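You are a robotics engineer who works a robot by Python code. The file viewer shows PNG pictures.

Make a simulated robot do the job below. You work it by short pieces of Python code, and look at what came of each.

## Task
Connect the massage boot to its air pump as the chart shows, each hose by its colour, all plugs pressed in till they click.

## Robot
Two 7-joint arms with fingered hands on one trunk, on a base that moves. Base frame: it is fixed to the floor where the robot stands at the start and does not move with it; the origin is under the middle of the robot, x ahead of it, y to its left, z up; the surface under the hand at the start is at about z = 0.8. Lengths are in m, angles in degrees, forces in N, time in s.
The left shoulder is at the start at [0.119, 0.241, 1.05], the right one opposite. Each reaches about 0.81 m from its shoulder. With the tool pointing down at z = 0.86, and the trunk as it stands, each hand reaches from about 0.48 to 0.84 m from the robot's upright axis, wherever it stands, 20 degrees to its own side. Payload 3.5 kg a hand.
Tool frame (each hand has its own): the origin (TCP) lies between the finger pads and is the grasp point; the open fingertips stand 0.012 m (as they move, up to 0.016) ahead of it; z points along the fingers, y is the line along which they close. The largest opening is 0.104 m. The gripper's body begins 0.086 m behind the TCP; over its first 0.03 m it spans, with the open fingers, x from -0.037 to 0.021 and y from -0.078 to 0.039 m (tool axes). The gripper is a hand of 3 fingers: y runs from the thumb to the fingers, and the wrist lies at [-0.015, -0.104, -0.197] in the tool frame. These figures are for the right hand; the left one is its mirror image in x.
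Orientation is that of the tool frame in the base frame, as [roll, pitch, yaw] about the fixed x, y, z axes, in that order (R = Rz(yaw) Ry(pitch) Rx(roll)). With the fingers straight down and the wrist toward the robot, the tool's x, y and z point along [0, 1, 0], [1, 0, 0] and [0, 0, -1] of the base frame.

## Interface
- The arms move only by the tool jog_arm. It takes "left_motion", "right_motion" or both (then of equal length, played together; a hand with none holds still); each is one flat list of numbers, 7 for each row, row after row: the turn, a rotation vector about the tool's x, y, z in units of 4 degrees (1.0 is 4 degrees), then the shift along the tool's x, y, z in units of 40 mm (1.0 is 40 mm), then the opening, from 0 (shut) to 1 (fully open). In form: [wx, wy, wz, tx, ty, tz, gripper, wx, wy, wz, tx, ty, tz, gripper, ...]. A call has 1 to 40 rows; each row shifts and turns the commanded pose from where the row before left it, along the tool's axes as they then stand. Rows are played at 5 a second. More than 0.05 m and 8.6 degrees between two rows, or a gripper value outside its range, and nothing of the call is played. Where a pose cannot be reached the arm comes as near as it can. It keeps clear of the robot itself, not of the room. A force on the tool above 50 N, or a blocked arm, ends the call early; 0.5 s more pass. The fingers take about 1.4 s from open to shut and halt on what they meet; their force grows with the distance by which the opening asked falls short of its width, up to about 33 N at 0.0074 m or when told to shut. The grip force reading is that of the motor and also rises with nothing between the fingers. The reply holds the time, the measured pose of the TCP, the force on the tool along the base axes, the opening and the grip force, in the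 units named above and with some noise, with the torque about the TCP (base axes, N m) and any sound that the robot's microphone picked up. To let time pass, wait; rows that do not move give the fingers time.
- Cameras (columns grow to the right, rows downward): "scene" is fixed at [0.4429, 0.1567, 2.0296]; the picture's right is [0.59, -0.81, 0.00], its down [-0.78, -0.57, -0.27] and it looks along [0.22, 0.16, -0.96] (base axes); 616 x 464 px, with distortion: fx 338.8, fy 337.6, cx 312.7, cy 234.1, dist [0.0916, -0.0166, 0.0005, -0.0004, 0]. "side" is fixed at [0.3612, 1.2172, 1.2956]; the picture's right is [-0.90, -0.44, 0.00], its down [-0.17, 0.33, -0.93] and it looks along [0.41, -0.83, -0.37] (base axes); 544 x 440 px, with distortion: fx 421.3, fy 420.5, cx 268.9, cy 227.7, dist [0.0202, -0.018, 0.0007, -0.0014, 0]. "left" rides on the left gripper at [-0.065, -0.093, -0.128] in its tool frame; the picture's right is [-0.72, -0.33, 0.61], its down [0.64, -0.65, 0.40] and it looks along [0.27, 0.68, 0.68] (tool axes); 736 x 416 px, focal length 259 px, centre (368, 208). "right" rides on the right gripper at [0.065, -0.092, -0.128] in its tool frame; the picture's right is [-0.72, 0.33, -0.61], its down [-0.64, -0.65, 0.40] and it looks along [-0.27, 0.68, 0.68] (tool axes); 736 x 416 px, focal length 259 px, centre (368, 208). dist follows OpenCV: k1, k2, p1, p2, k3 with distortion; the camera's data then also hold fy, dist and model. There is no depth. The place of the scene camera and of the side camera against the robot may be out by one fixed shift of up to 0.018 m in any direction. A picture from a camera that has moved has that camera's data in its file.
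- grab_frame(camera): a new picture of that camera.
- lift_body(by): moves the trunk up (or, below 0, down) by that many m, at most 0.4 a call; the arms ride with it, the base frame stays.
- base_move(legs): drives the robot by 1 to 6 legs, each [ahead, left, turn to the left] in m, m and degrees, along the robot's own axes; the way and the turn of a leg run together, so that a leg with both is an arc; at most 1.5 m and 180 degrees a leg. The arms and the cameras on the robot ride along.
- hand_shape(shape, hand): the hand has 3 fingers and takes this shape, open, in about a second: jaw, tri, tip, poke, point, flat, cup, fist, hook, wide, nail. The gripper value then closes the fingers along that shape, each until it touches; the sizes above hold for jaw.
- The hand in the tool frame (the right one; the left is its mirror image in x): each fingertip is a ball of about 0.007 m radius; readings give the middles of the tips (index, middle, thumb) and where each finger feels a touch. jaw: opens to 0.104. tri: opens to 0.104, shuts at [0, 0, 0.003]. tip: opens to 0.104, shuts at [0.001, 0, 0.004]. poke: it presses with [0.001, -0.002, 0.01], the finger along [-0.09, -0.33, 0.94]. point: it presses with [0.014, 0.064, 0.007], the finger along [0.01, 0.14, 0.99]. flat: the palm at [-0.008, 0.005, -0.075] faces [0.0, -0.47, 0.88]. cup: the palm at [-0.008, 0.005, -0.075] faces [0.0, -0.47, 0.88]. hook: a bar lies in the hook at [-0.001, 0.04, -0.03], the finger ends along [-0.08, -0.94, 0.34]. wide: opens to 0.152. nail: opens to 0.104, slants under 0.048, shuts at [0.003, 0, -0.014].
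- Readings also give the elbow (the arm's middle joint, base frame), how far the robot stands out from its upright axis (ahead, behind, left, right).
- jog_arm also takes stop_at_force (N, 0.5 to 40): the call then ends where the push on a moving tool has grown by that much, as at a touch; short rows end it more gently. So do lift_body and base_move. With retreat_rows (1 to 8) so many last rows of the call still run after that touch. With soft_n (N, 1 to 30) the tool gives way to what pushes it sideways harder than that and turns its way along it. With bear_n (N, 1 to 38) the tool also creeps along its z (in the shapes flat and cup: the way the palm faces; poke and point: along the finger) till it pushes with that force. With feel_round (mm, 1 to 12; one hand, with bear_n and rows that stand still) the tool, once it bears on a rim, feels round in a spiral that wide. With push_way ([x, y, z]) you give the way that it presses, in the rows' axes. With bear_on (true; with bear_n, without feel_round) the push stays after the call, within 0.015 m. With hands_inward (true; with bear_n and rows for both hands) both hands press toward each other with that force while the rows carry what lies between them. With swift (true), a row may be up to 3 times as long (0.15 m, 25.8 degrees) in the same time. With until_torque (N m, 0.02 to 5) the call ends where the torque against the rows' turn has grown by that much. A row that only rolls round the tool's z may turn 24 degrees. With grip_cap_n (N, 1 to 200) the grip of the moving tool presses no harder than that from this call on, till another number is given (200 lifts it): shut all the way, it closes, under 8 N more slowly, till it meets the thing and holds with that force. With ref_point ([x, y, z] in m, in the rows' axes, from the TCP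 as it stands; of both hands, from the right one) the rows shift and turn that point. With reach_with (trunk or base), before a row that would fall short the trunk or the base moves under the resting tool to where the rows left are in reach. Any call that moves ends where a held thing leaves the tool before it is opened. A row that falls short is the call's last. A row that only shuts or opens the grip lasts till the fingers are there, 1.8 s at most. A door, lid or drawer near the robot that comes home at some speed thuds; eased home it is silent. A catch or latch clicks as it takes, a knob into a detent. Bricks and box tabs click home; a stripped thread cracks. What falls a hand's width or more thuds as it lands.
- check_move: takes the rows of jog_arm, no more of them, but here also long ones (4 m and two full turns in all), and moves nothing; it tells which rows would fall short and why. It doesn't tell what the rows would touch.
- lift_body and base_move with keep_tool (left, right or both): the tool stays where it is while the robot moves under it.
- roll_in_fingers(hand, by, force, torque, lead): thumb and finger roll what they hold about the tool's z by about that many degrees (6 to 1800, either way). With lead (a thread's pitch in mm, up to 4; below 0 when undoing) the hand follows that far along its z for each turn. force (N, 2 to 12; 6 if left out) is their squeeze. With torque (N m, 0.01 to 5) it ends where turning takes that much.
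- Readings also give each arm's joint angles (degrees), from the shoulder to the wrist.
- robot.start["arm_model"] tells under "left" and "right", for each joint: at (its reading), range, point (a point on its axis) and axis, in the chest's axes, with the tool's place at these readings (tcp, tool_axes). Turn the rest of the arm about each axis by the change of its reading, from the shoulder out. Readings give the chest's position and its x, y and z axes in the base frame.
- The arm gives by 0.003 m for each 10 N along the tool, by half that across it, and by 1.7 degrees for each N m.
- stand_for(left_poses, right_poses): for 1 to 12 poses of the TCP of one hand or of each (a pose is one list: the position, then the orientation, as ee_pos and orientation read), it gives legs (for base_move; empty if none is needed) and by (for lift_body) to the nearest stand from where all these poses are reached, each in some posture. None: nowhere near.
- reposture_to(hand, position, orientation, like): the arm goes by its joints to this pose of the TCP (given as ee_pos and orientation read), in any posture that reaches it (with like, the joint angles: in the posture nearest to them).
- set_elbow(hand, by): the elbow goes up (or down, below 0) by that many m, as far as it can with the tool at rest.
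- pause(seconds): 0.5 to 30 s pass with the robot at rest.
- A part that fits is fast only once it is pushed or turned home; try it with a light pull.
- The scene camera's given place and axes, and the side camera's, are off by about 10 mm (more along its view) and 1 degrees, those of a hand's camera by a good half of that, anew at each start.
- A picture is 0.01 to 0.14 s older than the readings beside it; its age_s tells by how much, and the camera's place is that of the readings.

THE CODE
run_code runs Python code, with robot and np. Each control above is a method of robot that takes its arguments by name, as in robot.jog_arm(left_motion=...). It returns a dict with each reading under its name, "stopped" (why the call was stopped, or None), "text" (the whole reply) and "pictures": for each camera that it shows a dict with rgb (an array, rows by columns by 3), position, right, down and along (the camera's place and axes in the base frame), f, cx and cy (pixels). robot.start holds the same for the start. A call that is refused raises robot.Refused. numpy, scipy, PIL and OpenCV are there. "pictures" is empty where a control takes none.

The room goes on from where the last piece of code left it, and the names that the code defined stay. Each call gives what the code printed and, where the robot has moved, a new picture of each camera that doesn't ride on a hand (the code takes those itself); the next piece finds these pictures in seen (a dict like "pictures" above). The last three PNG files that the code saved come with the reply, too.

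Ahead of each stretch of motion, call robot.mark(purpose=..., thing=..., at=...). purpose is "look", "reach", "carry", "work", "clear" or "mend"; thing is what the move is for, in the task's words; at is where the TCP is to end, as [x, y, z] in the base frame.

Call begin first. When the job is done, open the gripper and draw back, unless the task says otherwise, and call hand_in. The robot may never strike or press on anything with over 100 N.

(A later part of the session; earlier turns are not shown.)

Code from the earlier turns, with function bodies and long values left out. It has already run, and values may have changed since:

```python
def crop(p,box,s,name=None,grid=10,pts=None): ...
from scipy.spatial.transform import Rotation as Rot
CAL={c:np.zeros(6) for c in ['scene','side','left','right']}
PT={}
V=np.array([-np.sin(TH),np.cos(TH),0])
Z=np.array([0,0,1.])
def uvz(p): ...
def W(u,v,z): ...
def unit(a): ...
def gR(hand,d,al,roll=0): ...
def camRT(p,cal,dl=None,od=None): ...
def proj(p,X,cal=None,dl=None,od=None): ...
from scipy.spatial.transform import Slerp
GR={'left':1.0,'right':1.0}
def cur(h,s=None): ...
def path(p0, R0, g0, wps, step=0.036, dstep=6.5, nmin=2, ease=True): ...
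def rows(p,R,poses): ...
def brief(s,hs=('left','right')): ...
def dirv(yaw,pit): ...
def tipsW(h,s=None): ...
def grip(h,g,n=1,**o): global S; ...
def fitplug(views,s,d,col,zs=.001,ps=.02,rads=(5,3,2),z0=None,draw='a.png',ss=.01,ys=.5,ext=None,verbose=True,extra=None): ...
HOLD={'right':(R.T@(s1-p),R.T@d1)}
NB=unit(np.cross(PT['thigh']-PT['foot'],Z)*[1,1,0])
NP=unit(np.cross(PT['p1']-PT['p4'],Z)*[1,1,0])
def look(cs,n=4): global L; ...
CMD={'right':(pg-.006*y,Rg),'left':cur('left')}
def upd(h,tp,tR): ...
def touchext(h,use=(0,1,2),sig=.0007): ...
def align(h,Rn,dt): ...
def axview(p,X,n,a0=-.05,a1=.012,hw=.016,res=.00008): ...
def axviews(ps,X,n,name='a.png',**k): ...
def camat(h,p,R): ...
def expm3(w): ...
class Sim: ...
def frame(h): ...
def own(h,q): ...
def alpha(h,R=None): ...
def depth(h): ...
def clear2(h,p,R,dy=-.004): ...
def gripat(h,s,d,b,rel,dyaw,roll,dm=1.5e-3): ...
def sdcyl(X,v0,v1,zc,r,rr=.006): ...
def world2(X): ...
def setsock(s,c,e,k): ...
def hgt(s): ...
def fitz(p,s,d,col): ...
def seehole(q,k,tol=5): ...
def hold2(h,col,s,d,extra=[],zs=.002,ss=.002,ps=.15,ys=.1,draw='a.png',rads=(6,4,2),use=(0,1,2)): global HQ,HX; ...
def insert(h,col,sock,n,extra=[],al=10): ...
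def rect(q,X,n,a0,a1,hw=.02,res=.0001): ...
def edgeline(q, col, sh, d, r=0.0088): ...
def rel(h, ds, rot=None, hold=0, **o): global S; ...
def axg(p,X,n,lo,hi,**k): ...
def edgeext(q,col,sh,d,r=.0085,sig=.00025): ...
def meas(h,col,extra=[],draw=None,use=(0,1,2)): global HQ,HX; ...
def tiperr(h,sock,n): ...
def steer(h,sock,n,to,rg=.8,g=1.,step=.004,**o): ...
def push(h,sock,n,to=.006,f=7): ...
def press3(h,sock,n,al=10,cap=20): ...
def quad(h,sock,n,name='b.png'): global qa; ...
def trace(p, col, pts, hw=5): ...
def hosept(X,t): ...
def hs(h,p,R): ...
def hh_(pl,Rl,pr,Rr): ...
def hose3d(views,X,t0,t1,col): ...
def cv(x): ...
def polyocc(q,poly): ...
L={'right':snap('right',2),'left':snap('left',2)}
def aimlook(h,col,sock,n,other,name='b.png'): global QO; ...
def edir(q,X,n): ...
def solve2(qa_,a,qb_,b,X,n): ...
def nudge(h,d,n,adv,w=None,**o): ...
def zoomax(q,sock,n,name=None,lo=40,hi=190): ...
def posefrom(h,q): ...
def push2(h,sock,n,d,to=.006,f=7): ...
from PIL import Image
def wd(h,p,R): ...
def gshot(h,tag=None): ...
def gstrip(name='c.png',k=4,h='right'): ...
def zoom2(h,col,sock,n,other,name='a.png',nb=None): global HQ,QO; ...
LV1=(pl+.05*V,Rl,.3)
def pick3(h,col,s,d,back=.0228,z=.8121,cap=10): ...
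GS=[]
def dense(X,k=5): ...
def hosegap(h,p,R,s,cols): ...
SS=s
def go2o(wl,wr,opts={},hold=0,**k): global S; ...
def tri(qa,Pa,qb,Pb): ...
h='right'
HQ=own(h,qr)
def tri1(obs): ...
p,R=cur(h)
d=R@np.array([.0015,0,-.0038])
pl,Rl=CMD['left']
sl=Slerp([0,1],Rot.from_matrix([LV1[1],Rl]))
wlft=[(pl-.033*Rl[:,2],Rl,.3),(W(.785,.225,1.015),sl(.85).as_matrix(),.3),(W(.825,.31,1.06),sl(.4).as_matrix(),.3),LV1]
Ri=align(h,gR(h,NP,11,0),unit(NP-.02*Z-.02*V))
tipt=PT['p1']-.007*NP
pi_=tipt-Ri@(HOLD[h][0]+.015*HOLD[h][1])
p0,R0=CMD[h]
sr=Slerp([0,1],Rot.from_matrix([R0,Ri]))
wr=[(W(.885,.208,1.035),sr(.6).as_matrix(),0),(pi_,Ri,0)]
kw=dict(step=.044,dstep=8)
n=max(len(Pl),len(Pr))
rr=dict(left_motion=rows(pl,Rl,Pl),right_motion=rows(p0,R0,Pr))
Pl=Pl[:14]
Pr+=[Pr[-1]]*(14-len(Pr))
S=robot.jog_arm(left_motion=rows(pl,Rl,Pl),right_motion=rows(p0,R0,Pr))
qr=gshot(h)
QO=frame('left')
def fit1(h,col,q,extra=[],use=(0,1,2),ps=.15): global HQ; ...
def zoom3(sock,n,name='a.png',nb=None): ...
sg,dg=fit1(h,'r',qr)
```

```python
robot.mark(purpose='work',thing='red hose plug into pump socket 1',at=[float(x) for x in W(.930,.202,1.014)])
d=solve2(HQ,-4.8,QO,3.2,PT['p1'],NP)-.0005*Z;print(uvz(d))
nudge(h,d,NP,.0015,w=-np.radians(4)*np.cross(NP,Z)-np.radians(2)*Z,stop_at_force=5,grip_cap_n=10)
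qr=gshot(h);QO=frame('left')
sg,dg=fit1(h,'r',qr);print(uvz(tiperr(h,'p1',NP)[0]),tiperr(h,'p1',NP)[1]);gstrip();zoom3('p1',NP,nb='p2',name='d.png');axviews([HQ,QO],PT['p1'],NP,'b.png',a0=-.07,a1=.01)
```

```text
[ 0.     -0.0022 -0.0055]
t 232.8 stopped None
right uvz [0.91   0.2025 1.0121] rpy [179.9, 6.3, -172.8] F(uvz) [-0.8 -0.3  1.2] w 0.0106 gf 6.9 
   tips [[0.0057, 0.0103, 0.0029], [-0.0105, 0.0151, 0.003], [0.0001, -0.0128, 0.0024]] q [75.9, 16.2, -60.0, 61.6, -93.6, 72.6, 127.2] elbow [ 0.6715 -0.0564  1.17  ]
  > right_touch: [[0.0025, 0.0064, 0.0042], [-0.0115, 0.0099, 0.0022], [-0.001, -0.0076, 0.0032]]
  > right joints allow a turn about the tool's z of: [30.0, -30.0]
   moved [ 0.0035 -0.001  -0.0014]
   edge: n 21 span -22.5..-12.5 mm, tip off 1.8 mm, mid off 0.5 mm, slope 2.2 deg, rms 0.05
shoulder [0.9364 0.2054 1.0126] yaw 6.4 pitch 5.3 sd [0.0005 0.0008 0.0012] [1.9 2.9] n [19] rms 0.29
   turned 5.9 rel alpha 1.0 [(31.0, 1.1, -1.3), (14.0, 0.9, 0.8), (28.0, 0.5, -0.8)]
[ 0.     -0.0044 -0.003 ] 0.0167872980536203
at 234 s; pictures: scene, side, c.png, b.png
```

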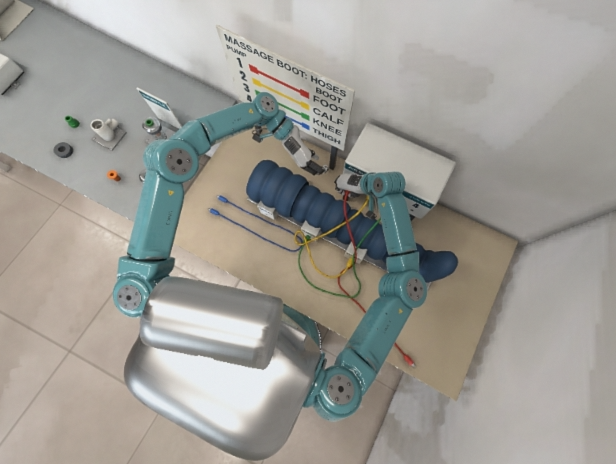

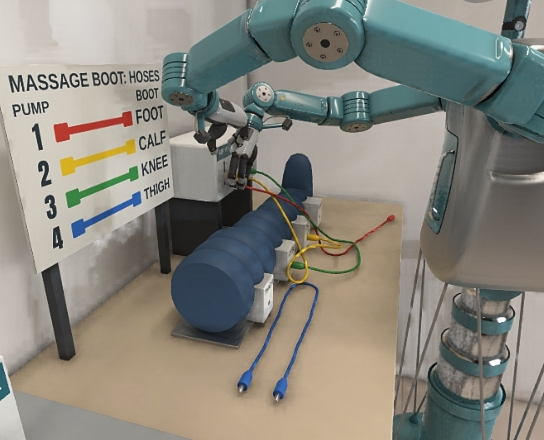

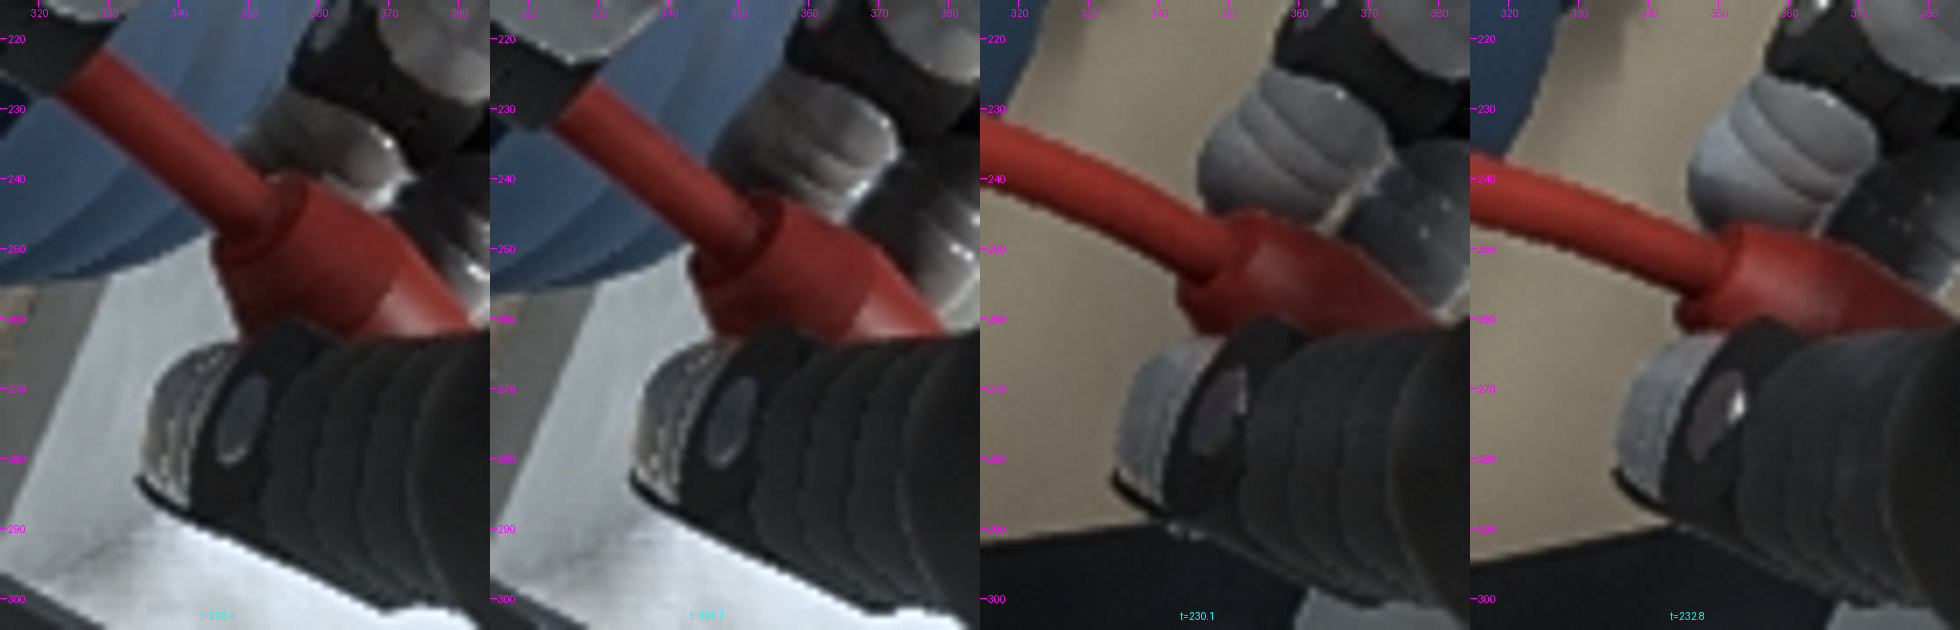

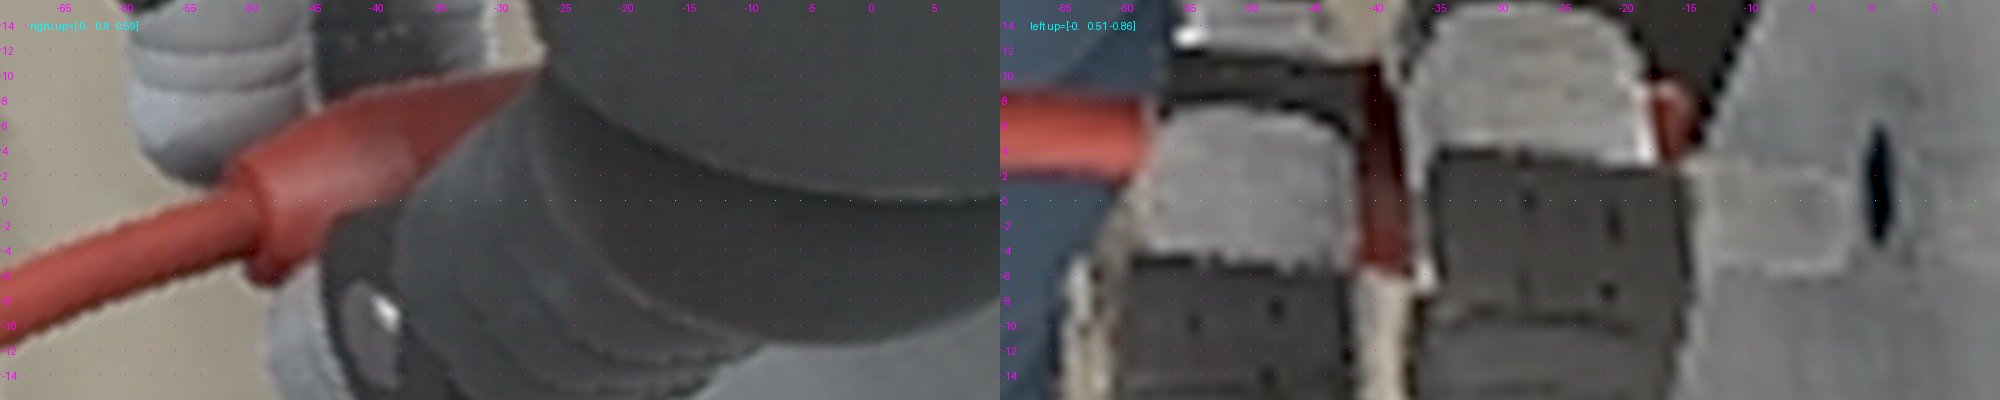

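```python
w=-np.radians(3.5)*np.cross(NP,Z)-np.radians(5.5)*Z;p,R=cur(h);tp=R@(HOLD[h][0]+.015*HOLD[h][1]);o=0*Z
d=-.0053*V-.0109*Z-.0005*NP-(expm3(w)@tp-tp)
rel(h,[d,.002*NP,.0028*NP],[w,o,o])
qr=gshot(h);QO=frame('left')
axviews([own(h,qr),QO],PT['p1'],NP,'b.png',a0=-.07,a1=.01);gstrip()
```

```text
t 238.3 stopped None
right uvz [0.9113 0.2019 1.0028] rpy [-179.9, 2.7, -178.5] F(uvz) [-0.7  0.5  0.9] w 0.0119 gf 6.6 
   tips [[0.0059, 0.0115, 0.0026], [-0.0105, 0.0151, 0.003], [0.0001, -0.0128, 0.0024]] q [75.9, 15.3, -60.4, 58.8, -94.1, 72.0, 132.1] elbow [ 0.6709 -0.0528  1.1665]
  > right_touch: [[0.0035, 0.0056, 0.0024], [-0.011, 0.0109, 0.003], [-0.0008, -0.0079, 0.0035]]
  > right joints allow a turn about the tool's z of: [30.0, -20.0]
   moved [ 0.0013 -0.0006 -0.0093]
at 239 s; pictures: scene, side, b.png, c.png
```

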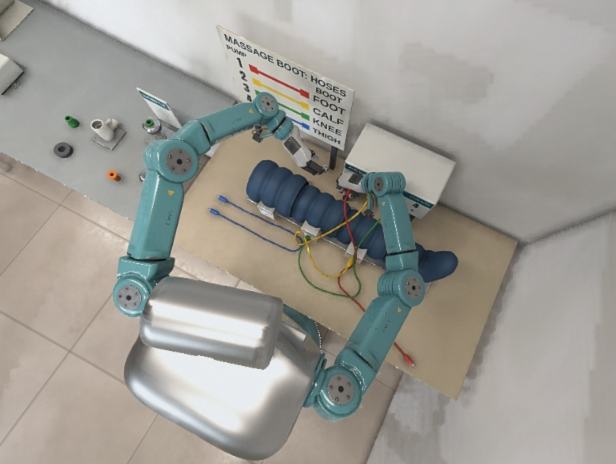

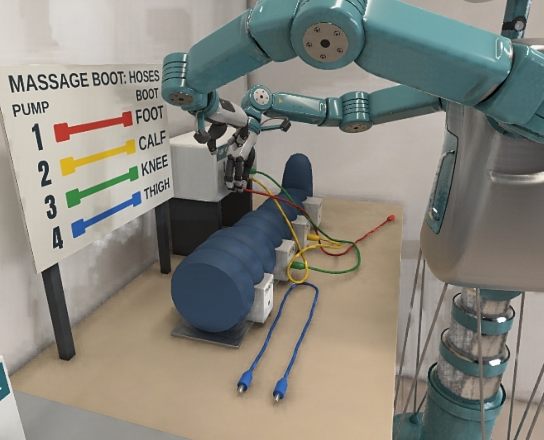

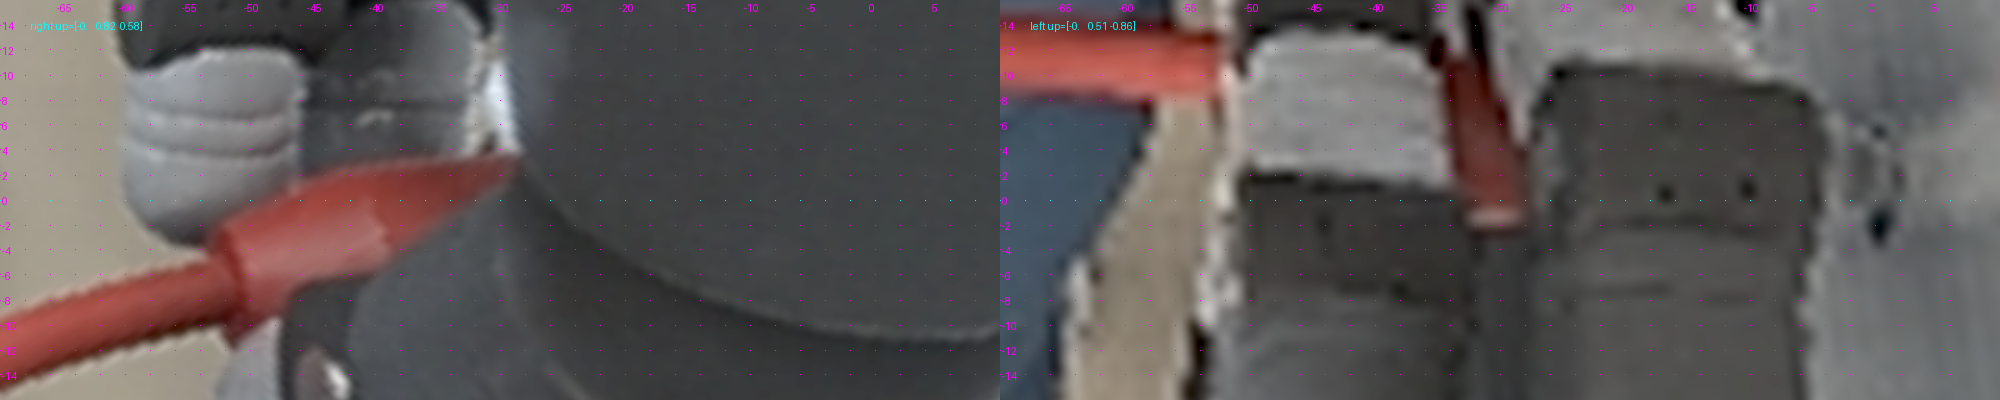

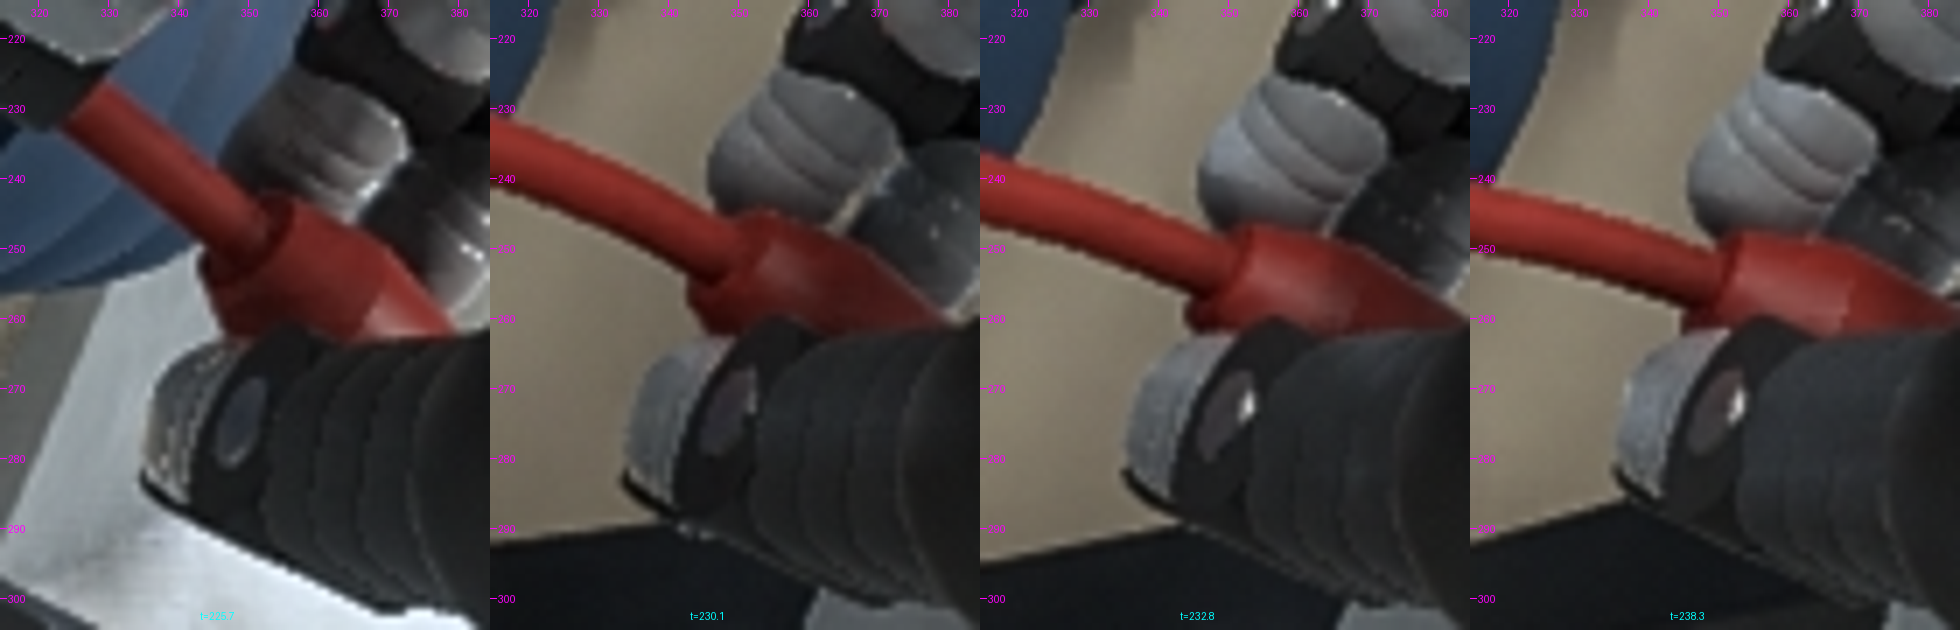

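```python
sg,dg=fit1(h,'r',qr);print(uvz(tiperr(h,'p1',NP)[0]),tiperr(h,'p1',NP)[1]);zoom3('p1',NP,nb='p2',name='a.png')
x=proj(QO,PT['p1'])[0].astype(int);crop(QO,(x[0]-35,x[1]-50,x[0]+25,x[1]+15),14,'b.png');print(S['text'][:900])
```

```text
edge: n 25 span -22.5..-10.5 mm, tip off 0.3 mm, mid off 0.5 mm, slope -0.4 deg, rms 0.20
shoulder [0.9385 0.2033 1.002 ] yaw 3.6 pitch 1.7 sd [0.0005 0.0008 0.0012] [1.8 3. ] n [20] rms 0.41
   turned 2.9 rel alpha 0.9 [(31.0, 1.0, 0.2), (14.0, 1.1, 0.0), (30.0, 0.8, -1.1)]
[ 0.     -0.0016  0.0086] 0.014699587652280213
clock: 238.3
left_ee_pos: [0.8511, 0.4375, 1.123]
left_orientation: [167.3, -37.4, -23.1]
left_contact_force: [-0.2, 0.1, 0.0]
left_ft_torque: [-0.02, 0.0, -0.03]
left_grip_width: 0.0314
left_grasp_force: 0.0
left_shape: jaw
left_fingertips: [[-0.0061, 0.0225, 0.0045], [0.0112, 0.0229, 0.0045], [-0.0002, -0.0232, 0.0028]]
left_joint angles: [118.5, 16.1, -143.2, 57.6, 21.3, 66.7, 33.2]
left_elbow: [0.558, 0.6387, 1.3489]
right_ee_pos: [0.8723, 0.3321, 1.0028]
right_orientation: [-179.9, 2.7, -178.5]
right_contact_force: [-0.8, 0.4, 0.9]
right_ft_torque: [0.02, -0.02, 0.05]
right_grip_width: 0.0119
right_grasp_force: 6.6
right_shape: jaw
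right_fingertips: [[0.0059, 0.0115, 0.0026], [-0.0105, 0.0151, 0.003], [0.0001, -0.0128, 0.0024]]
right_touch: [[0.0035, 0.0056, 0.0024], [-0.011, 0.0109, 0.003], [-0.0008, -0.0079, 0.0035]]
right_joint angles: [75.9, 15.3, -60.4, 58.8, -94.1, 72.0, 132.1
at 239 s; pictures: b.png
```

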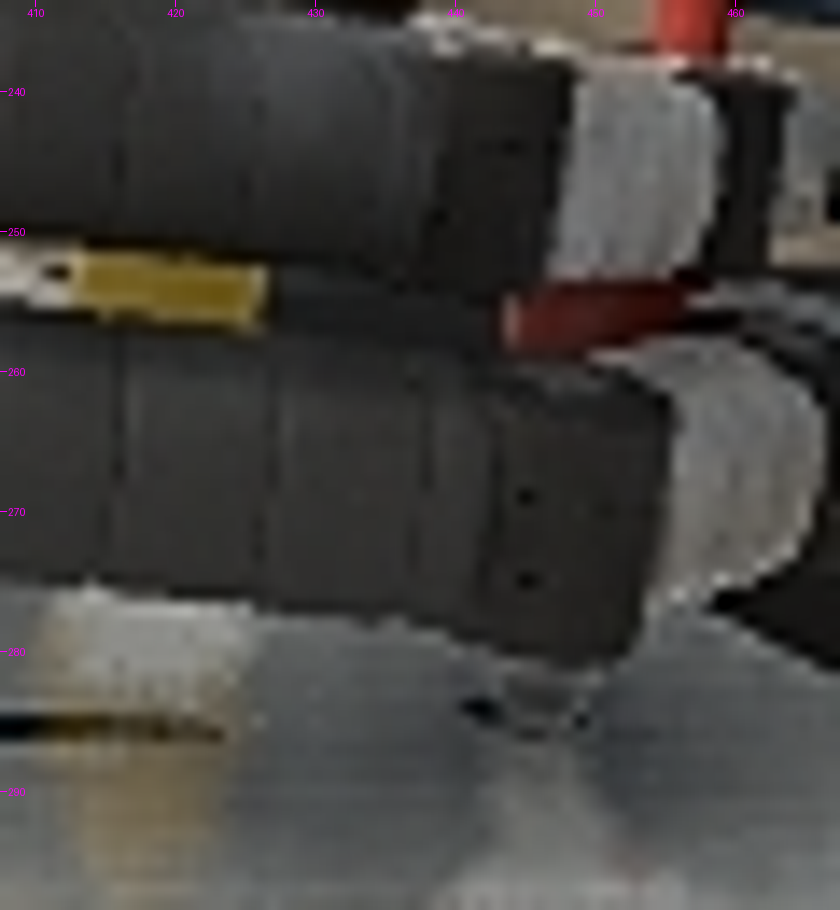

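```python
rel(h,[.0012*V+.0019*Z,.0025*NP,.0025*NP+.0003*Z])
qr=gshot(h);QO=frame('left')
axviews([own(h,qr),QO],PT['p1'],NP,'b.png',a0=-.07,a1=.01);gstrip()
x=proj(QO,PT['p1'])[0].astype(int);crop(QO,(x[0]-35,x[1]-50,x[0]+25,x[1]+15),14,'a.png');print(clear2(h,*cur(h)))
```

```text
t 240.0 stopped None
right uvz [0.9158 0.2032 1.0036] rpy [-179.7, 2.6, -178.4] F(uvz) [-3.7  0.7 -0.4] w 0.0122 gf 9.6 
   tips [[0.0059, 0.0115, 0.0026], [-0.0098, 0.0141, 0.0043], [0.0009, -0.0123, 0.0026]] q [76.6, 14.3, -60.3, 56.6, -93.8, 72.3, 130.9] elbow [ 0.6737 -0.046   1.1711]
  > right_touch: [[0.0028, 0.0062, 0.0031], [-0.0116, 0.009, 0.0035], [-0.0007, -0.0077, 0.0024]]
  > right joints allow a turn about the tool's z of: [30.0, -20.0]
   moved [0.0045 0.0013 0.0008]
(np.float64(0.009204485643078431), np.int64(3), np.float64(0.06907549755203571), np.int64(23))
at 240 s; pictures: scene, side, b.png, c.png, a.png
```

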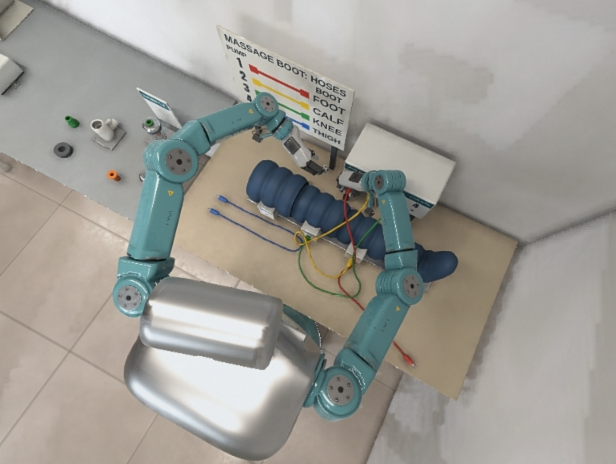

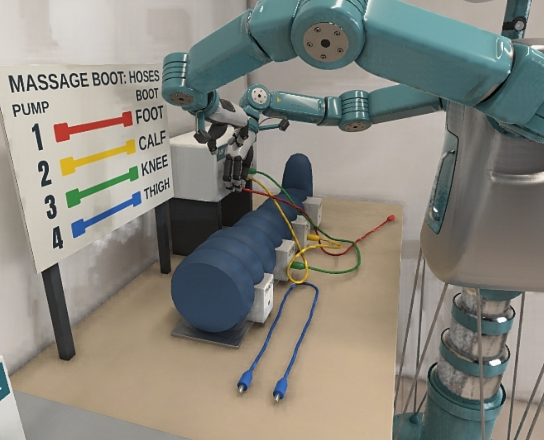

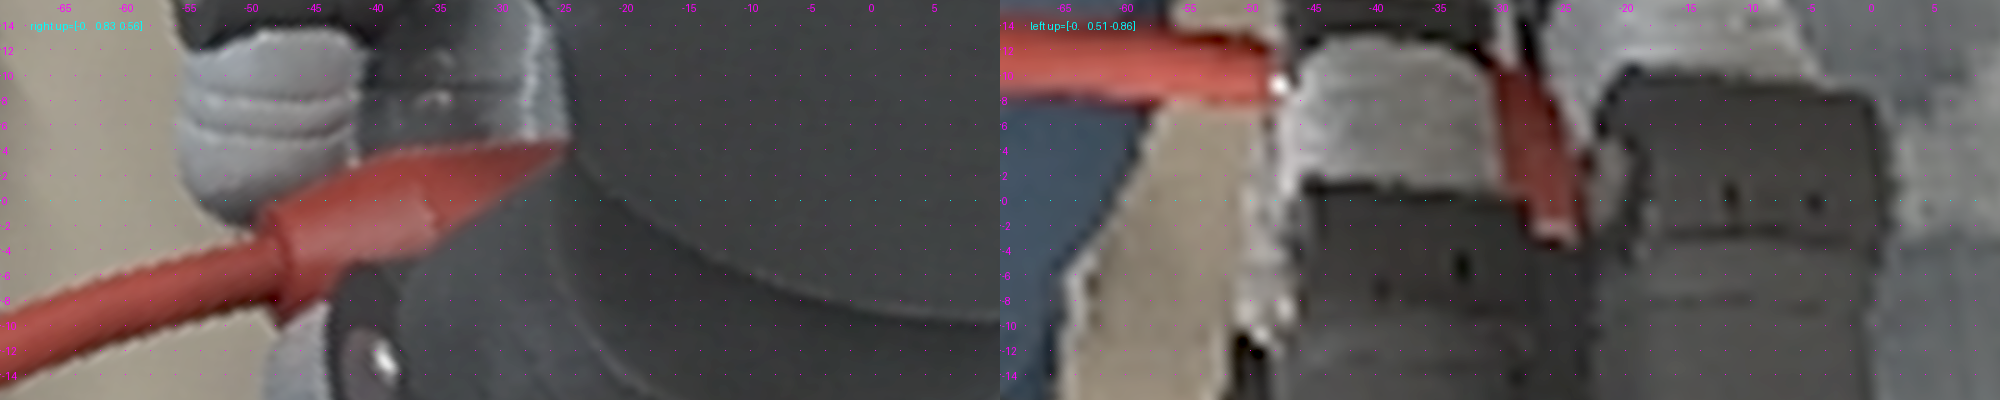

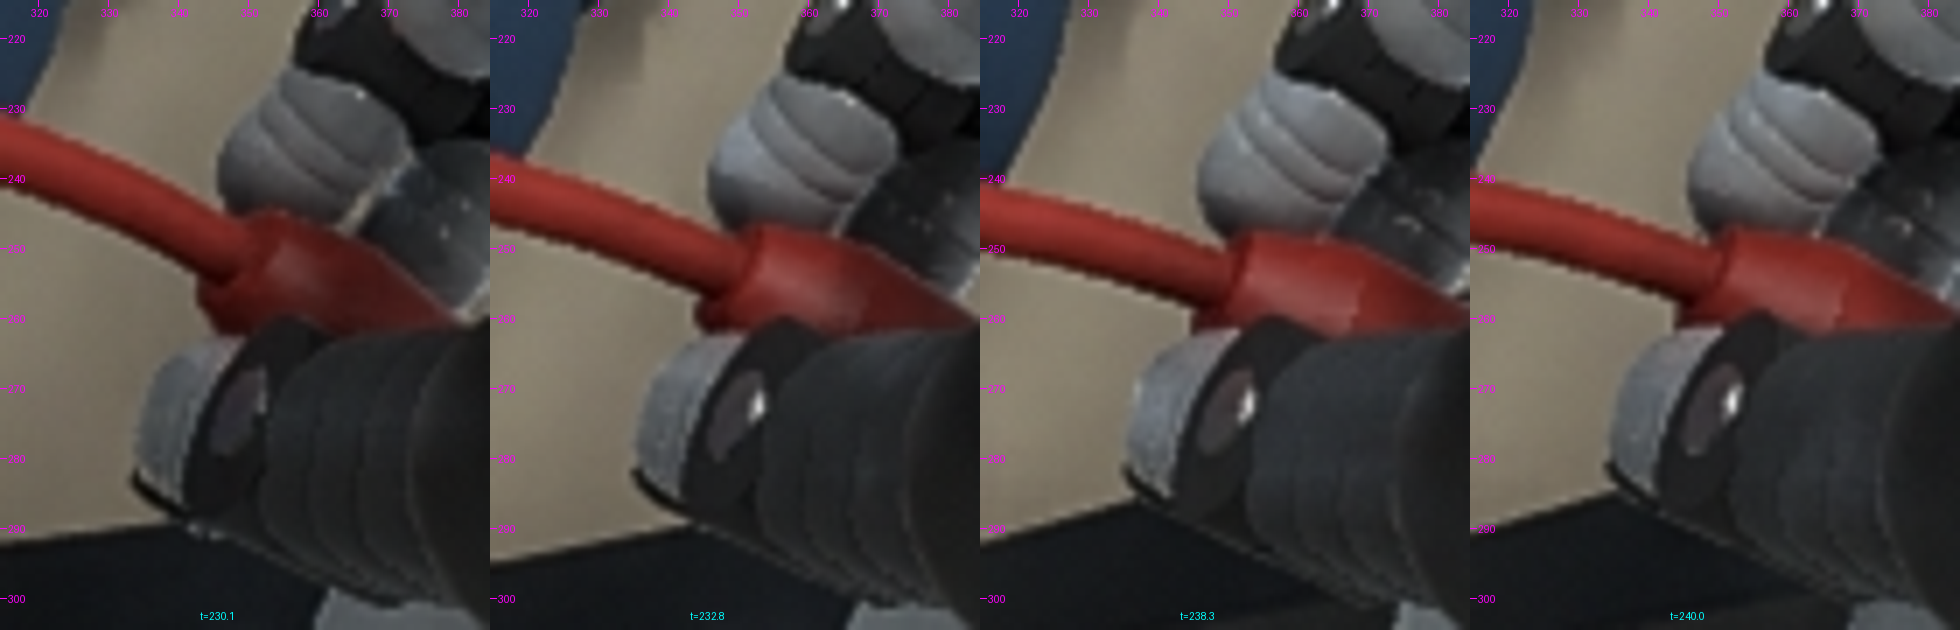

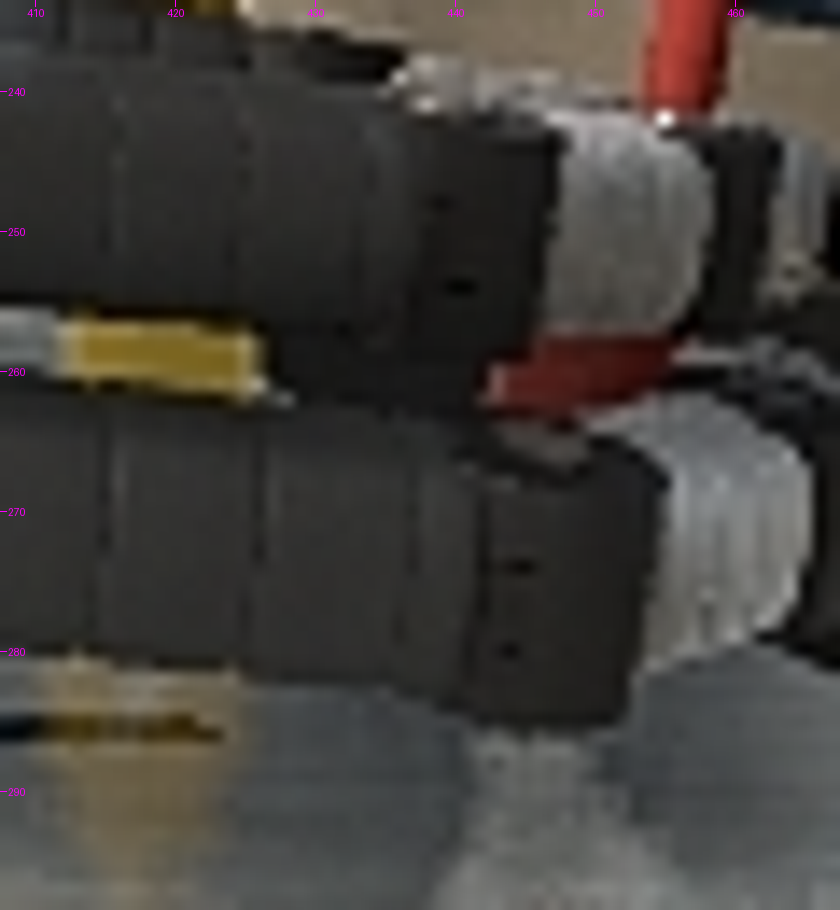

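```python
w=np.radians(8)*np.cross(NP,Z)+np.radians(3)*Z
d=.0102*Z-.0012*V+.005*NP
rel(h,[d/3]*3+[.0025*NP-.0005*V+.0005*Z,.002*NP],[w/3]*3+[0*w,0*w],hold=1,stop_at_force=14,grip_cap_n=13)
qr=gshot(h);QO=frame('left')
axviews([own(h,qr),QO],PT['p1'],NP,'b.png',a0=-.07,a1=.01);gstrip();print(clear2(h,*cur(h)),S['right_ft_torque'],alpha(h),[uvz(t) for t in tipsW(h)])
```

```text
t 241.3 stopped None
right uvz [0.9224 0.2028 1.0128] rpy [179.6, 9.8, -175.2] F(uvz) [-9.8  0.9 -0.6] w 0.0099 gf 13.0 
   tips [[0.0059, 0.0111, 0.0035], [-0.0111, 0.0144, 0.0044], [0.0017, -0.0114, 0.0027]] q [76.0, 16.7, -60.5, 62.5, -96.1, 69.1, 128.5] elbow [ 0.6679 -0.0579  1.1661]
  > right_touch: [[0.0037, 0.0056, 0.0038], [-0.0103, 0.0085, 0.0035], [0.0011, -0.0076, 0.0035]]
  > right joints allow a turn about the tool's z of: [30.0, -30.0]
   moved [ 0.0066 -0.0004  0.0092]
(np.float64(0.009189836038251653), np.int64(3), np.float64(0.07958084306526139), np.int64(23)) [0.01, 0.1, 0.03] 9.8 [array([0.9179, 0.2142, 1.0084]), array([0.935 , 0.2165, 1.0105]), array([0.9205, 0.1915, 1.0098])]
at 241 s; pictures: scene, side, b.png, c.png
```

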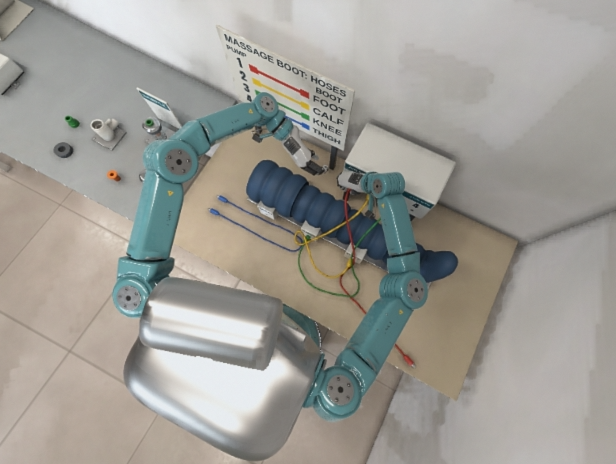

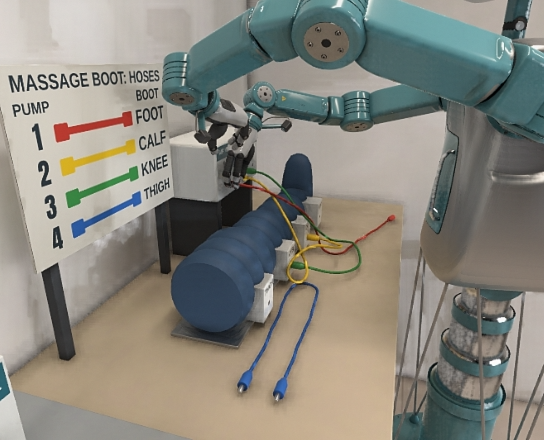

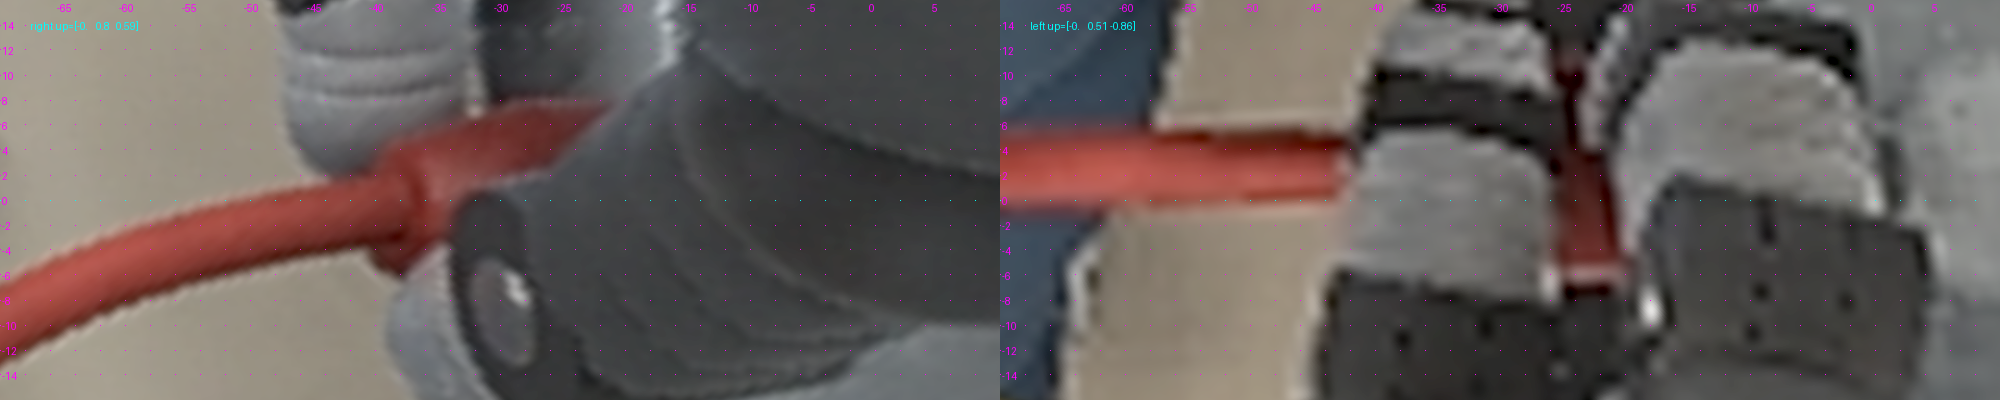

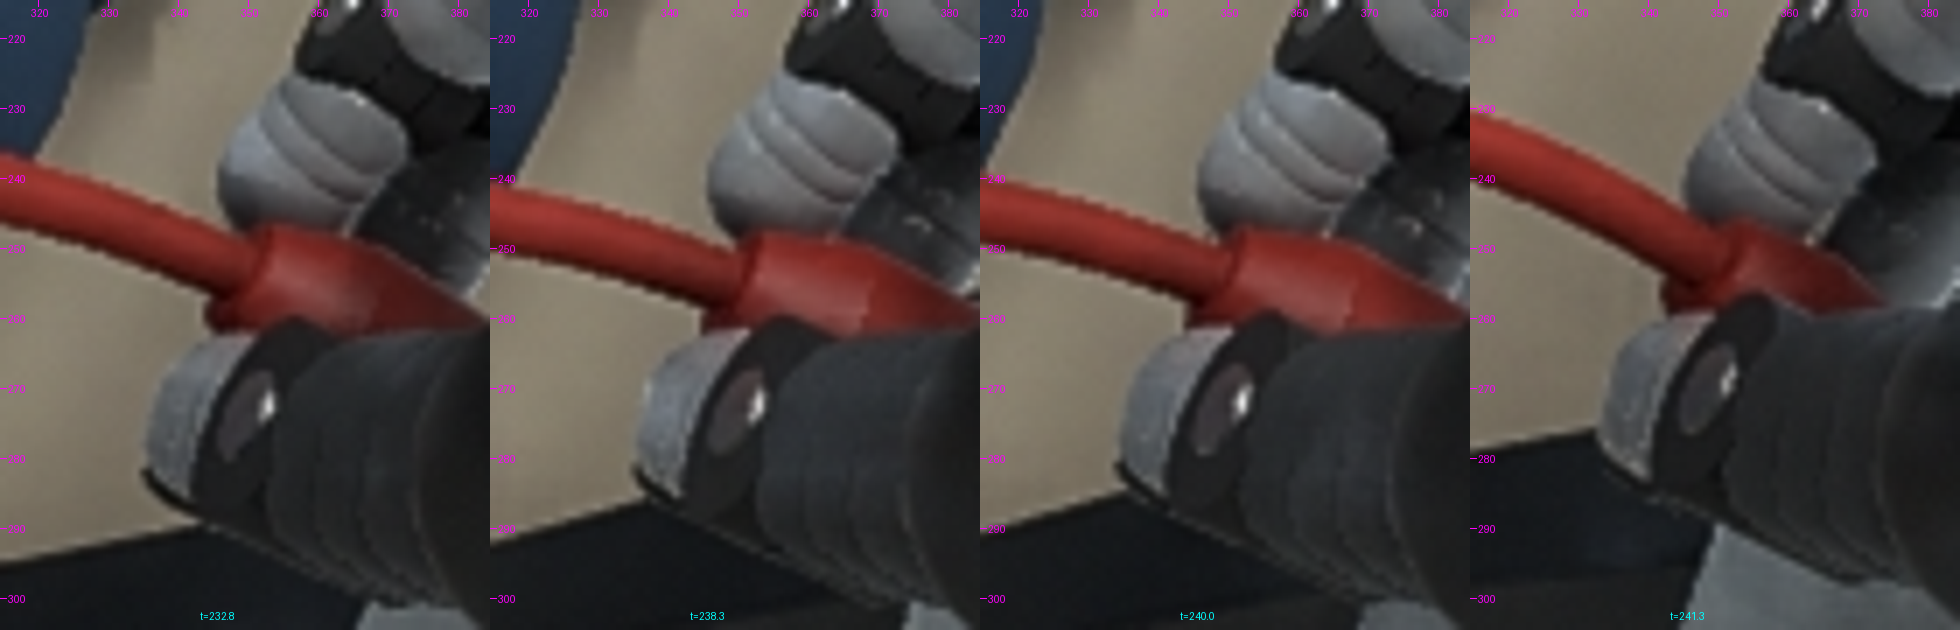

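```python
rel(h,[.0025*NP+.0015*Z-.0005*V,.0025*NP,.0022*NP],hold=1,stop_at_force=13,grip_cap_n=18)
qr=gshot(h);QO=frame('left')
axviews([own(h,qr),QO],PT['p1'],NP,'b.png',a0=-.07,a1=.01);print(clear2(h,*cur(h)),S['right_ft_torque'],alpha(h),[uvz(t) for t in tipsW(h)])
```

```text
t 242.3 stopped None
right uvz [0.9273 0.2029 1.0147] rpy [179.6, 10.1, -175.3] F(uvz) [-15.    0.6  -0.1] w 0.0112 gf 18.3 
   tips [[0.0065, 0.01, 0.0029], [-0.0113, 0.0133, 0.0028], [0.0017, -0.0114, 0.0027]] q [76.5, 16.0, -60.5, 60.7, -96.0, 69.1, 127.3] elbow [ 0.6712 -0.0566  1.1727]
  > right_touch: [[0.0051, 0.0057, 0.0033], [-0.0104, 0.009, 0.0043], [0.0009, -0.0081, 0.0039]]
  > right joints allow a turn about the tool's z of: [30.0, -20.0]
  > heard: snap
   moved [0.0049 0.0001 0.0019]
(np.float64(0.004432283490811395), np.int64(3), np.float64(0.08334471388473108), np.int64(23)) [-0.02, 0.1, 0.07] 10.099999999999998 [array([0.922 , 0.2133, 1.0108]), array([0.9397, 0.2154, 1.014 ]), array([0.9254, 0.1916, 1.0117])]
at 242 s; pictures: scene, side, b.png
```

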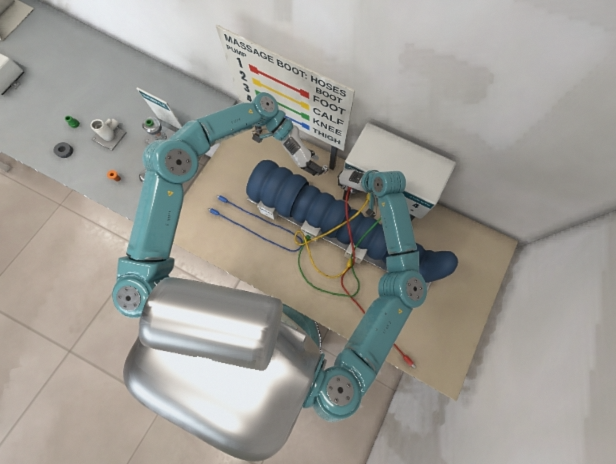

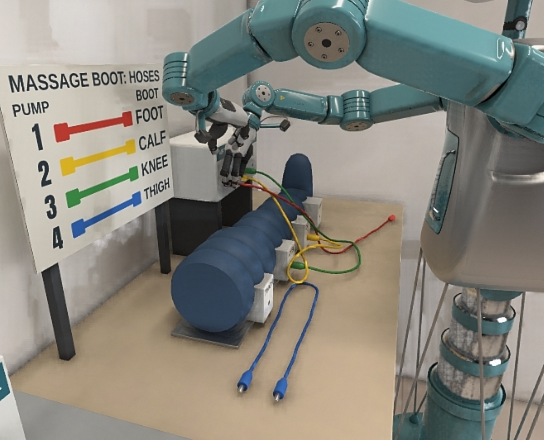

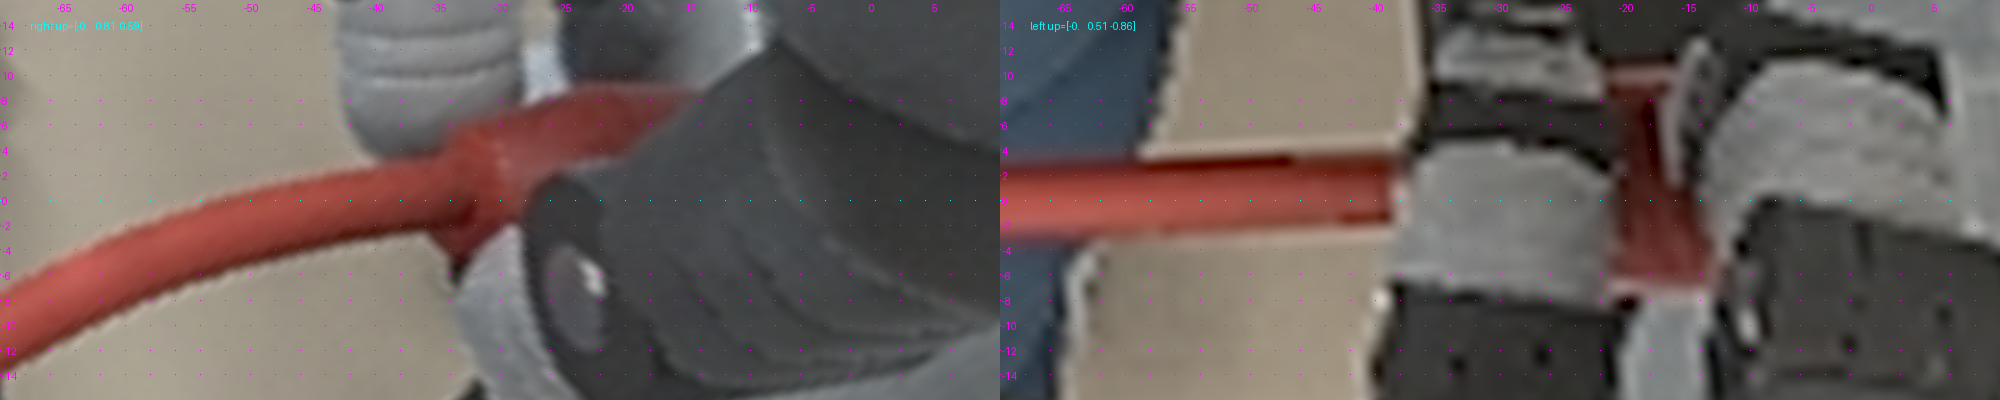

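```python
look(['scene','side'])
sB,dB=fitplug([L['scene'],L['side']],W(.556,-.247,.809),dirv(np.radians(-90),0),'r',z0=.809,rads=(7,4,2),draw='b.png')
crop(L['scene'],(230,160,470,400),4.5,'a.png');crop(L['side'],(210,140,420,320),5,'c.png')
q=camat('left',*cur('left'));print(uvz(camRT(dict(q,name='left'),CAL['left'])[1]),uvz(cur('left')[0]),np.degrees(np.arctan2(uvz(NB)[1],uvz(NB)[0])))
```

```text
shoulder [ 0.5502 -0.2431  0.8089] yaw -91.4 pitch 0.0 sd [0.0058 0.0026 0.0009] [13.8  1.1] n [6, 4] rms 0.57
[0.8656 0.4578 1.1637] [0.9042 0.3098 1.1234] 0.24948822183692804
at 242 s; pictures: b.png, a.png, c.png
```

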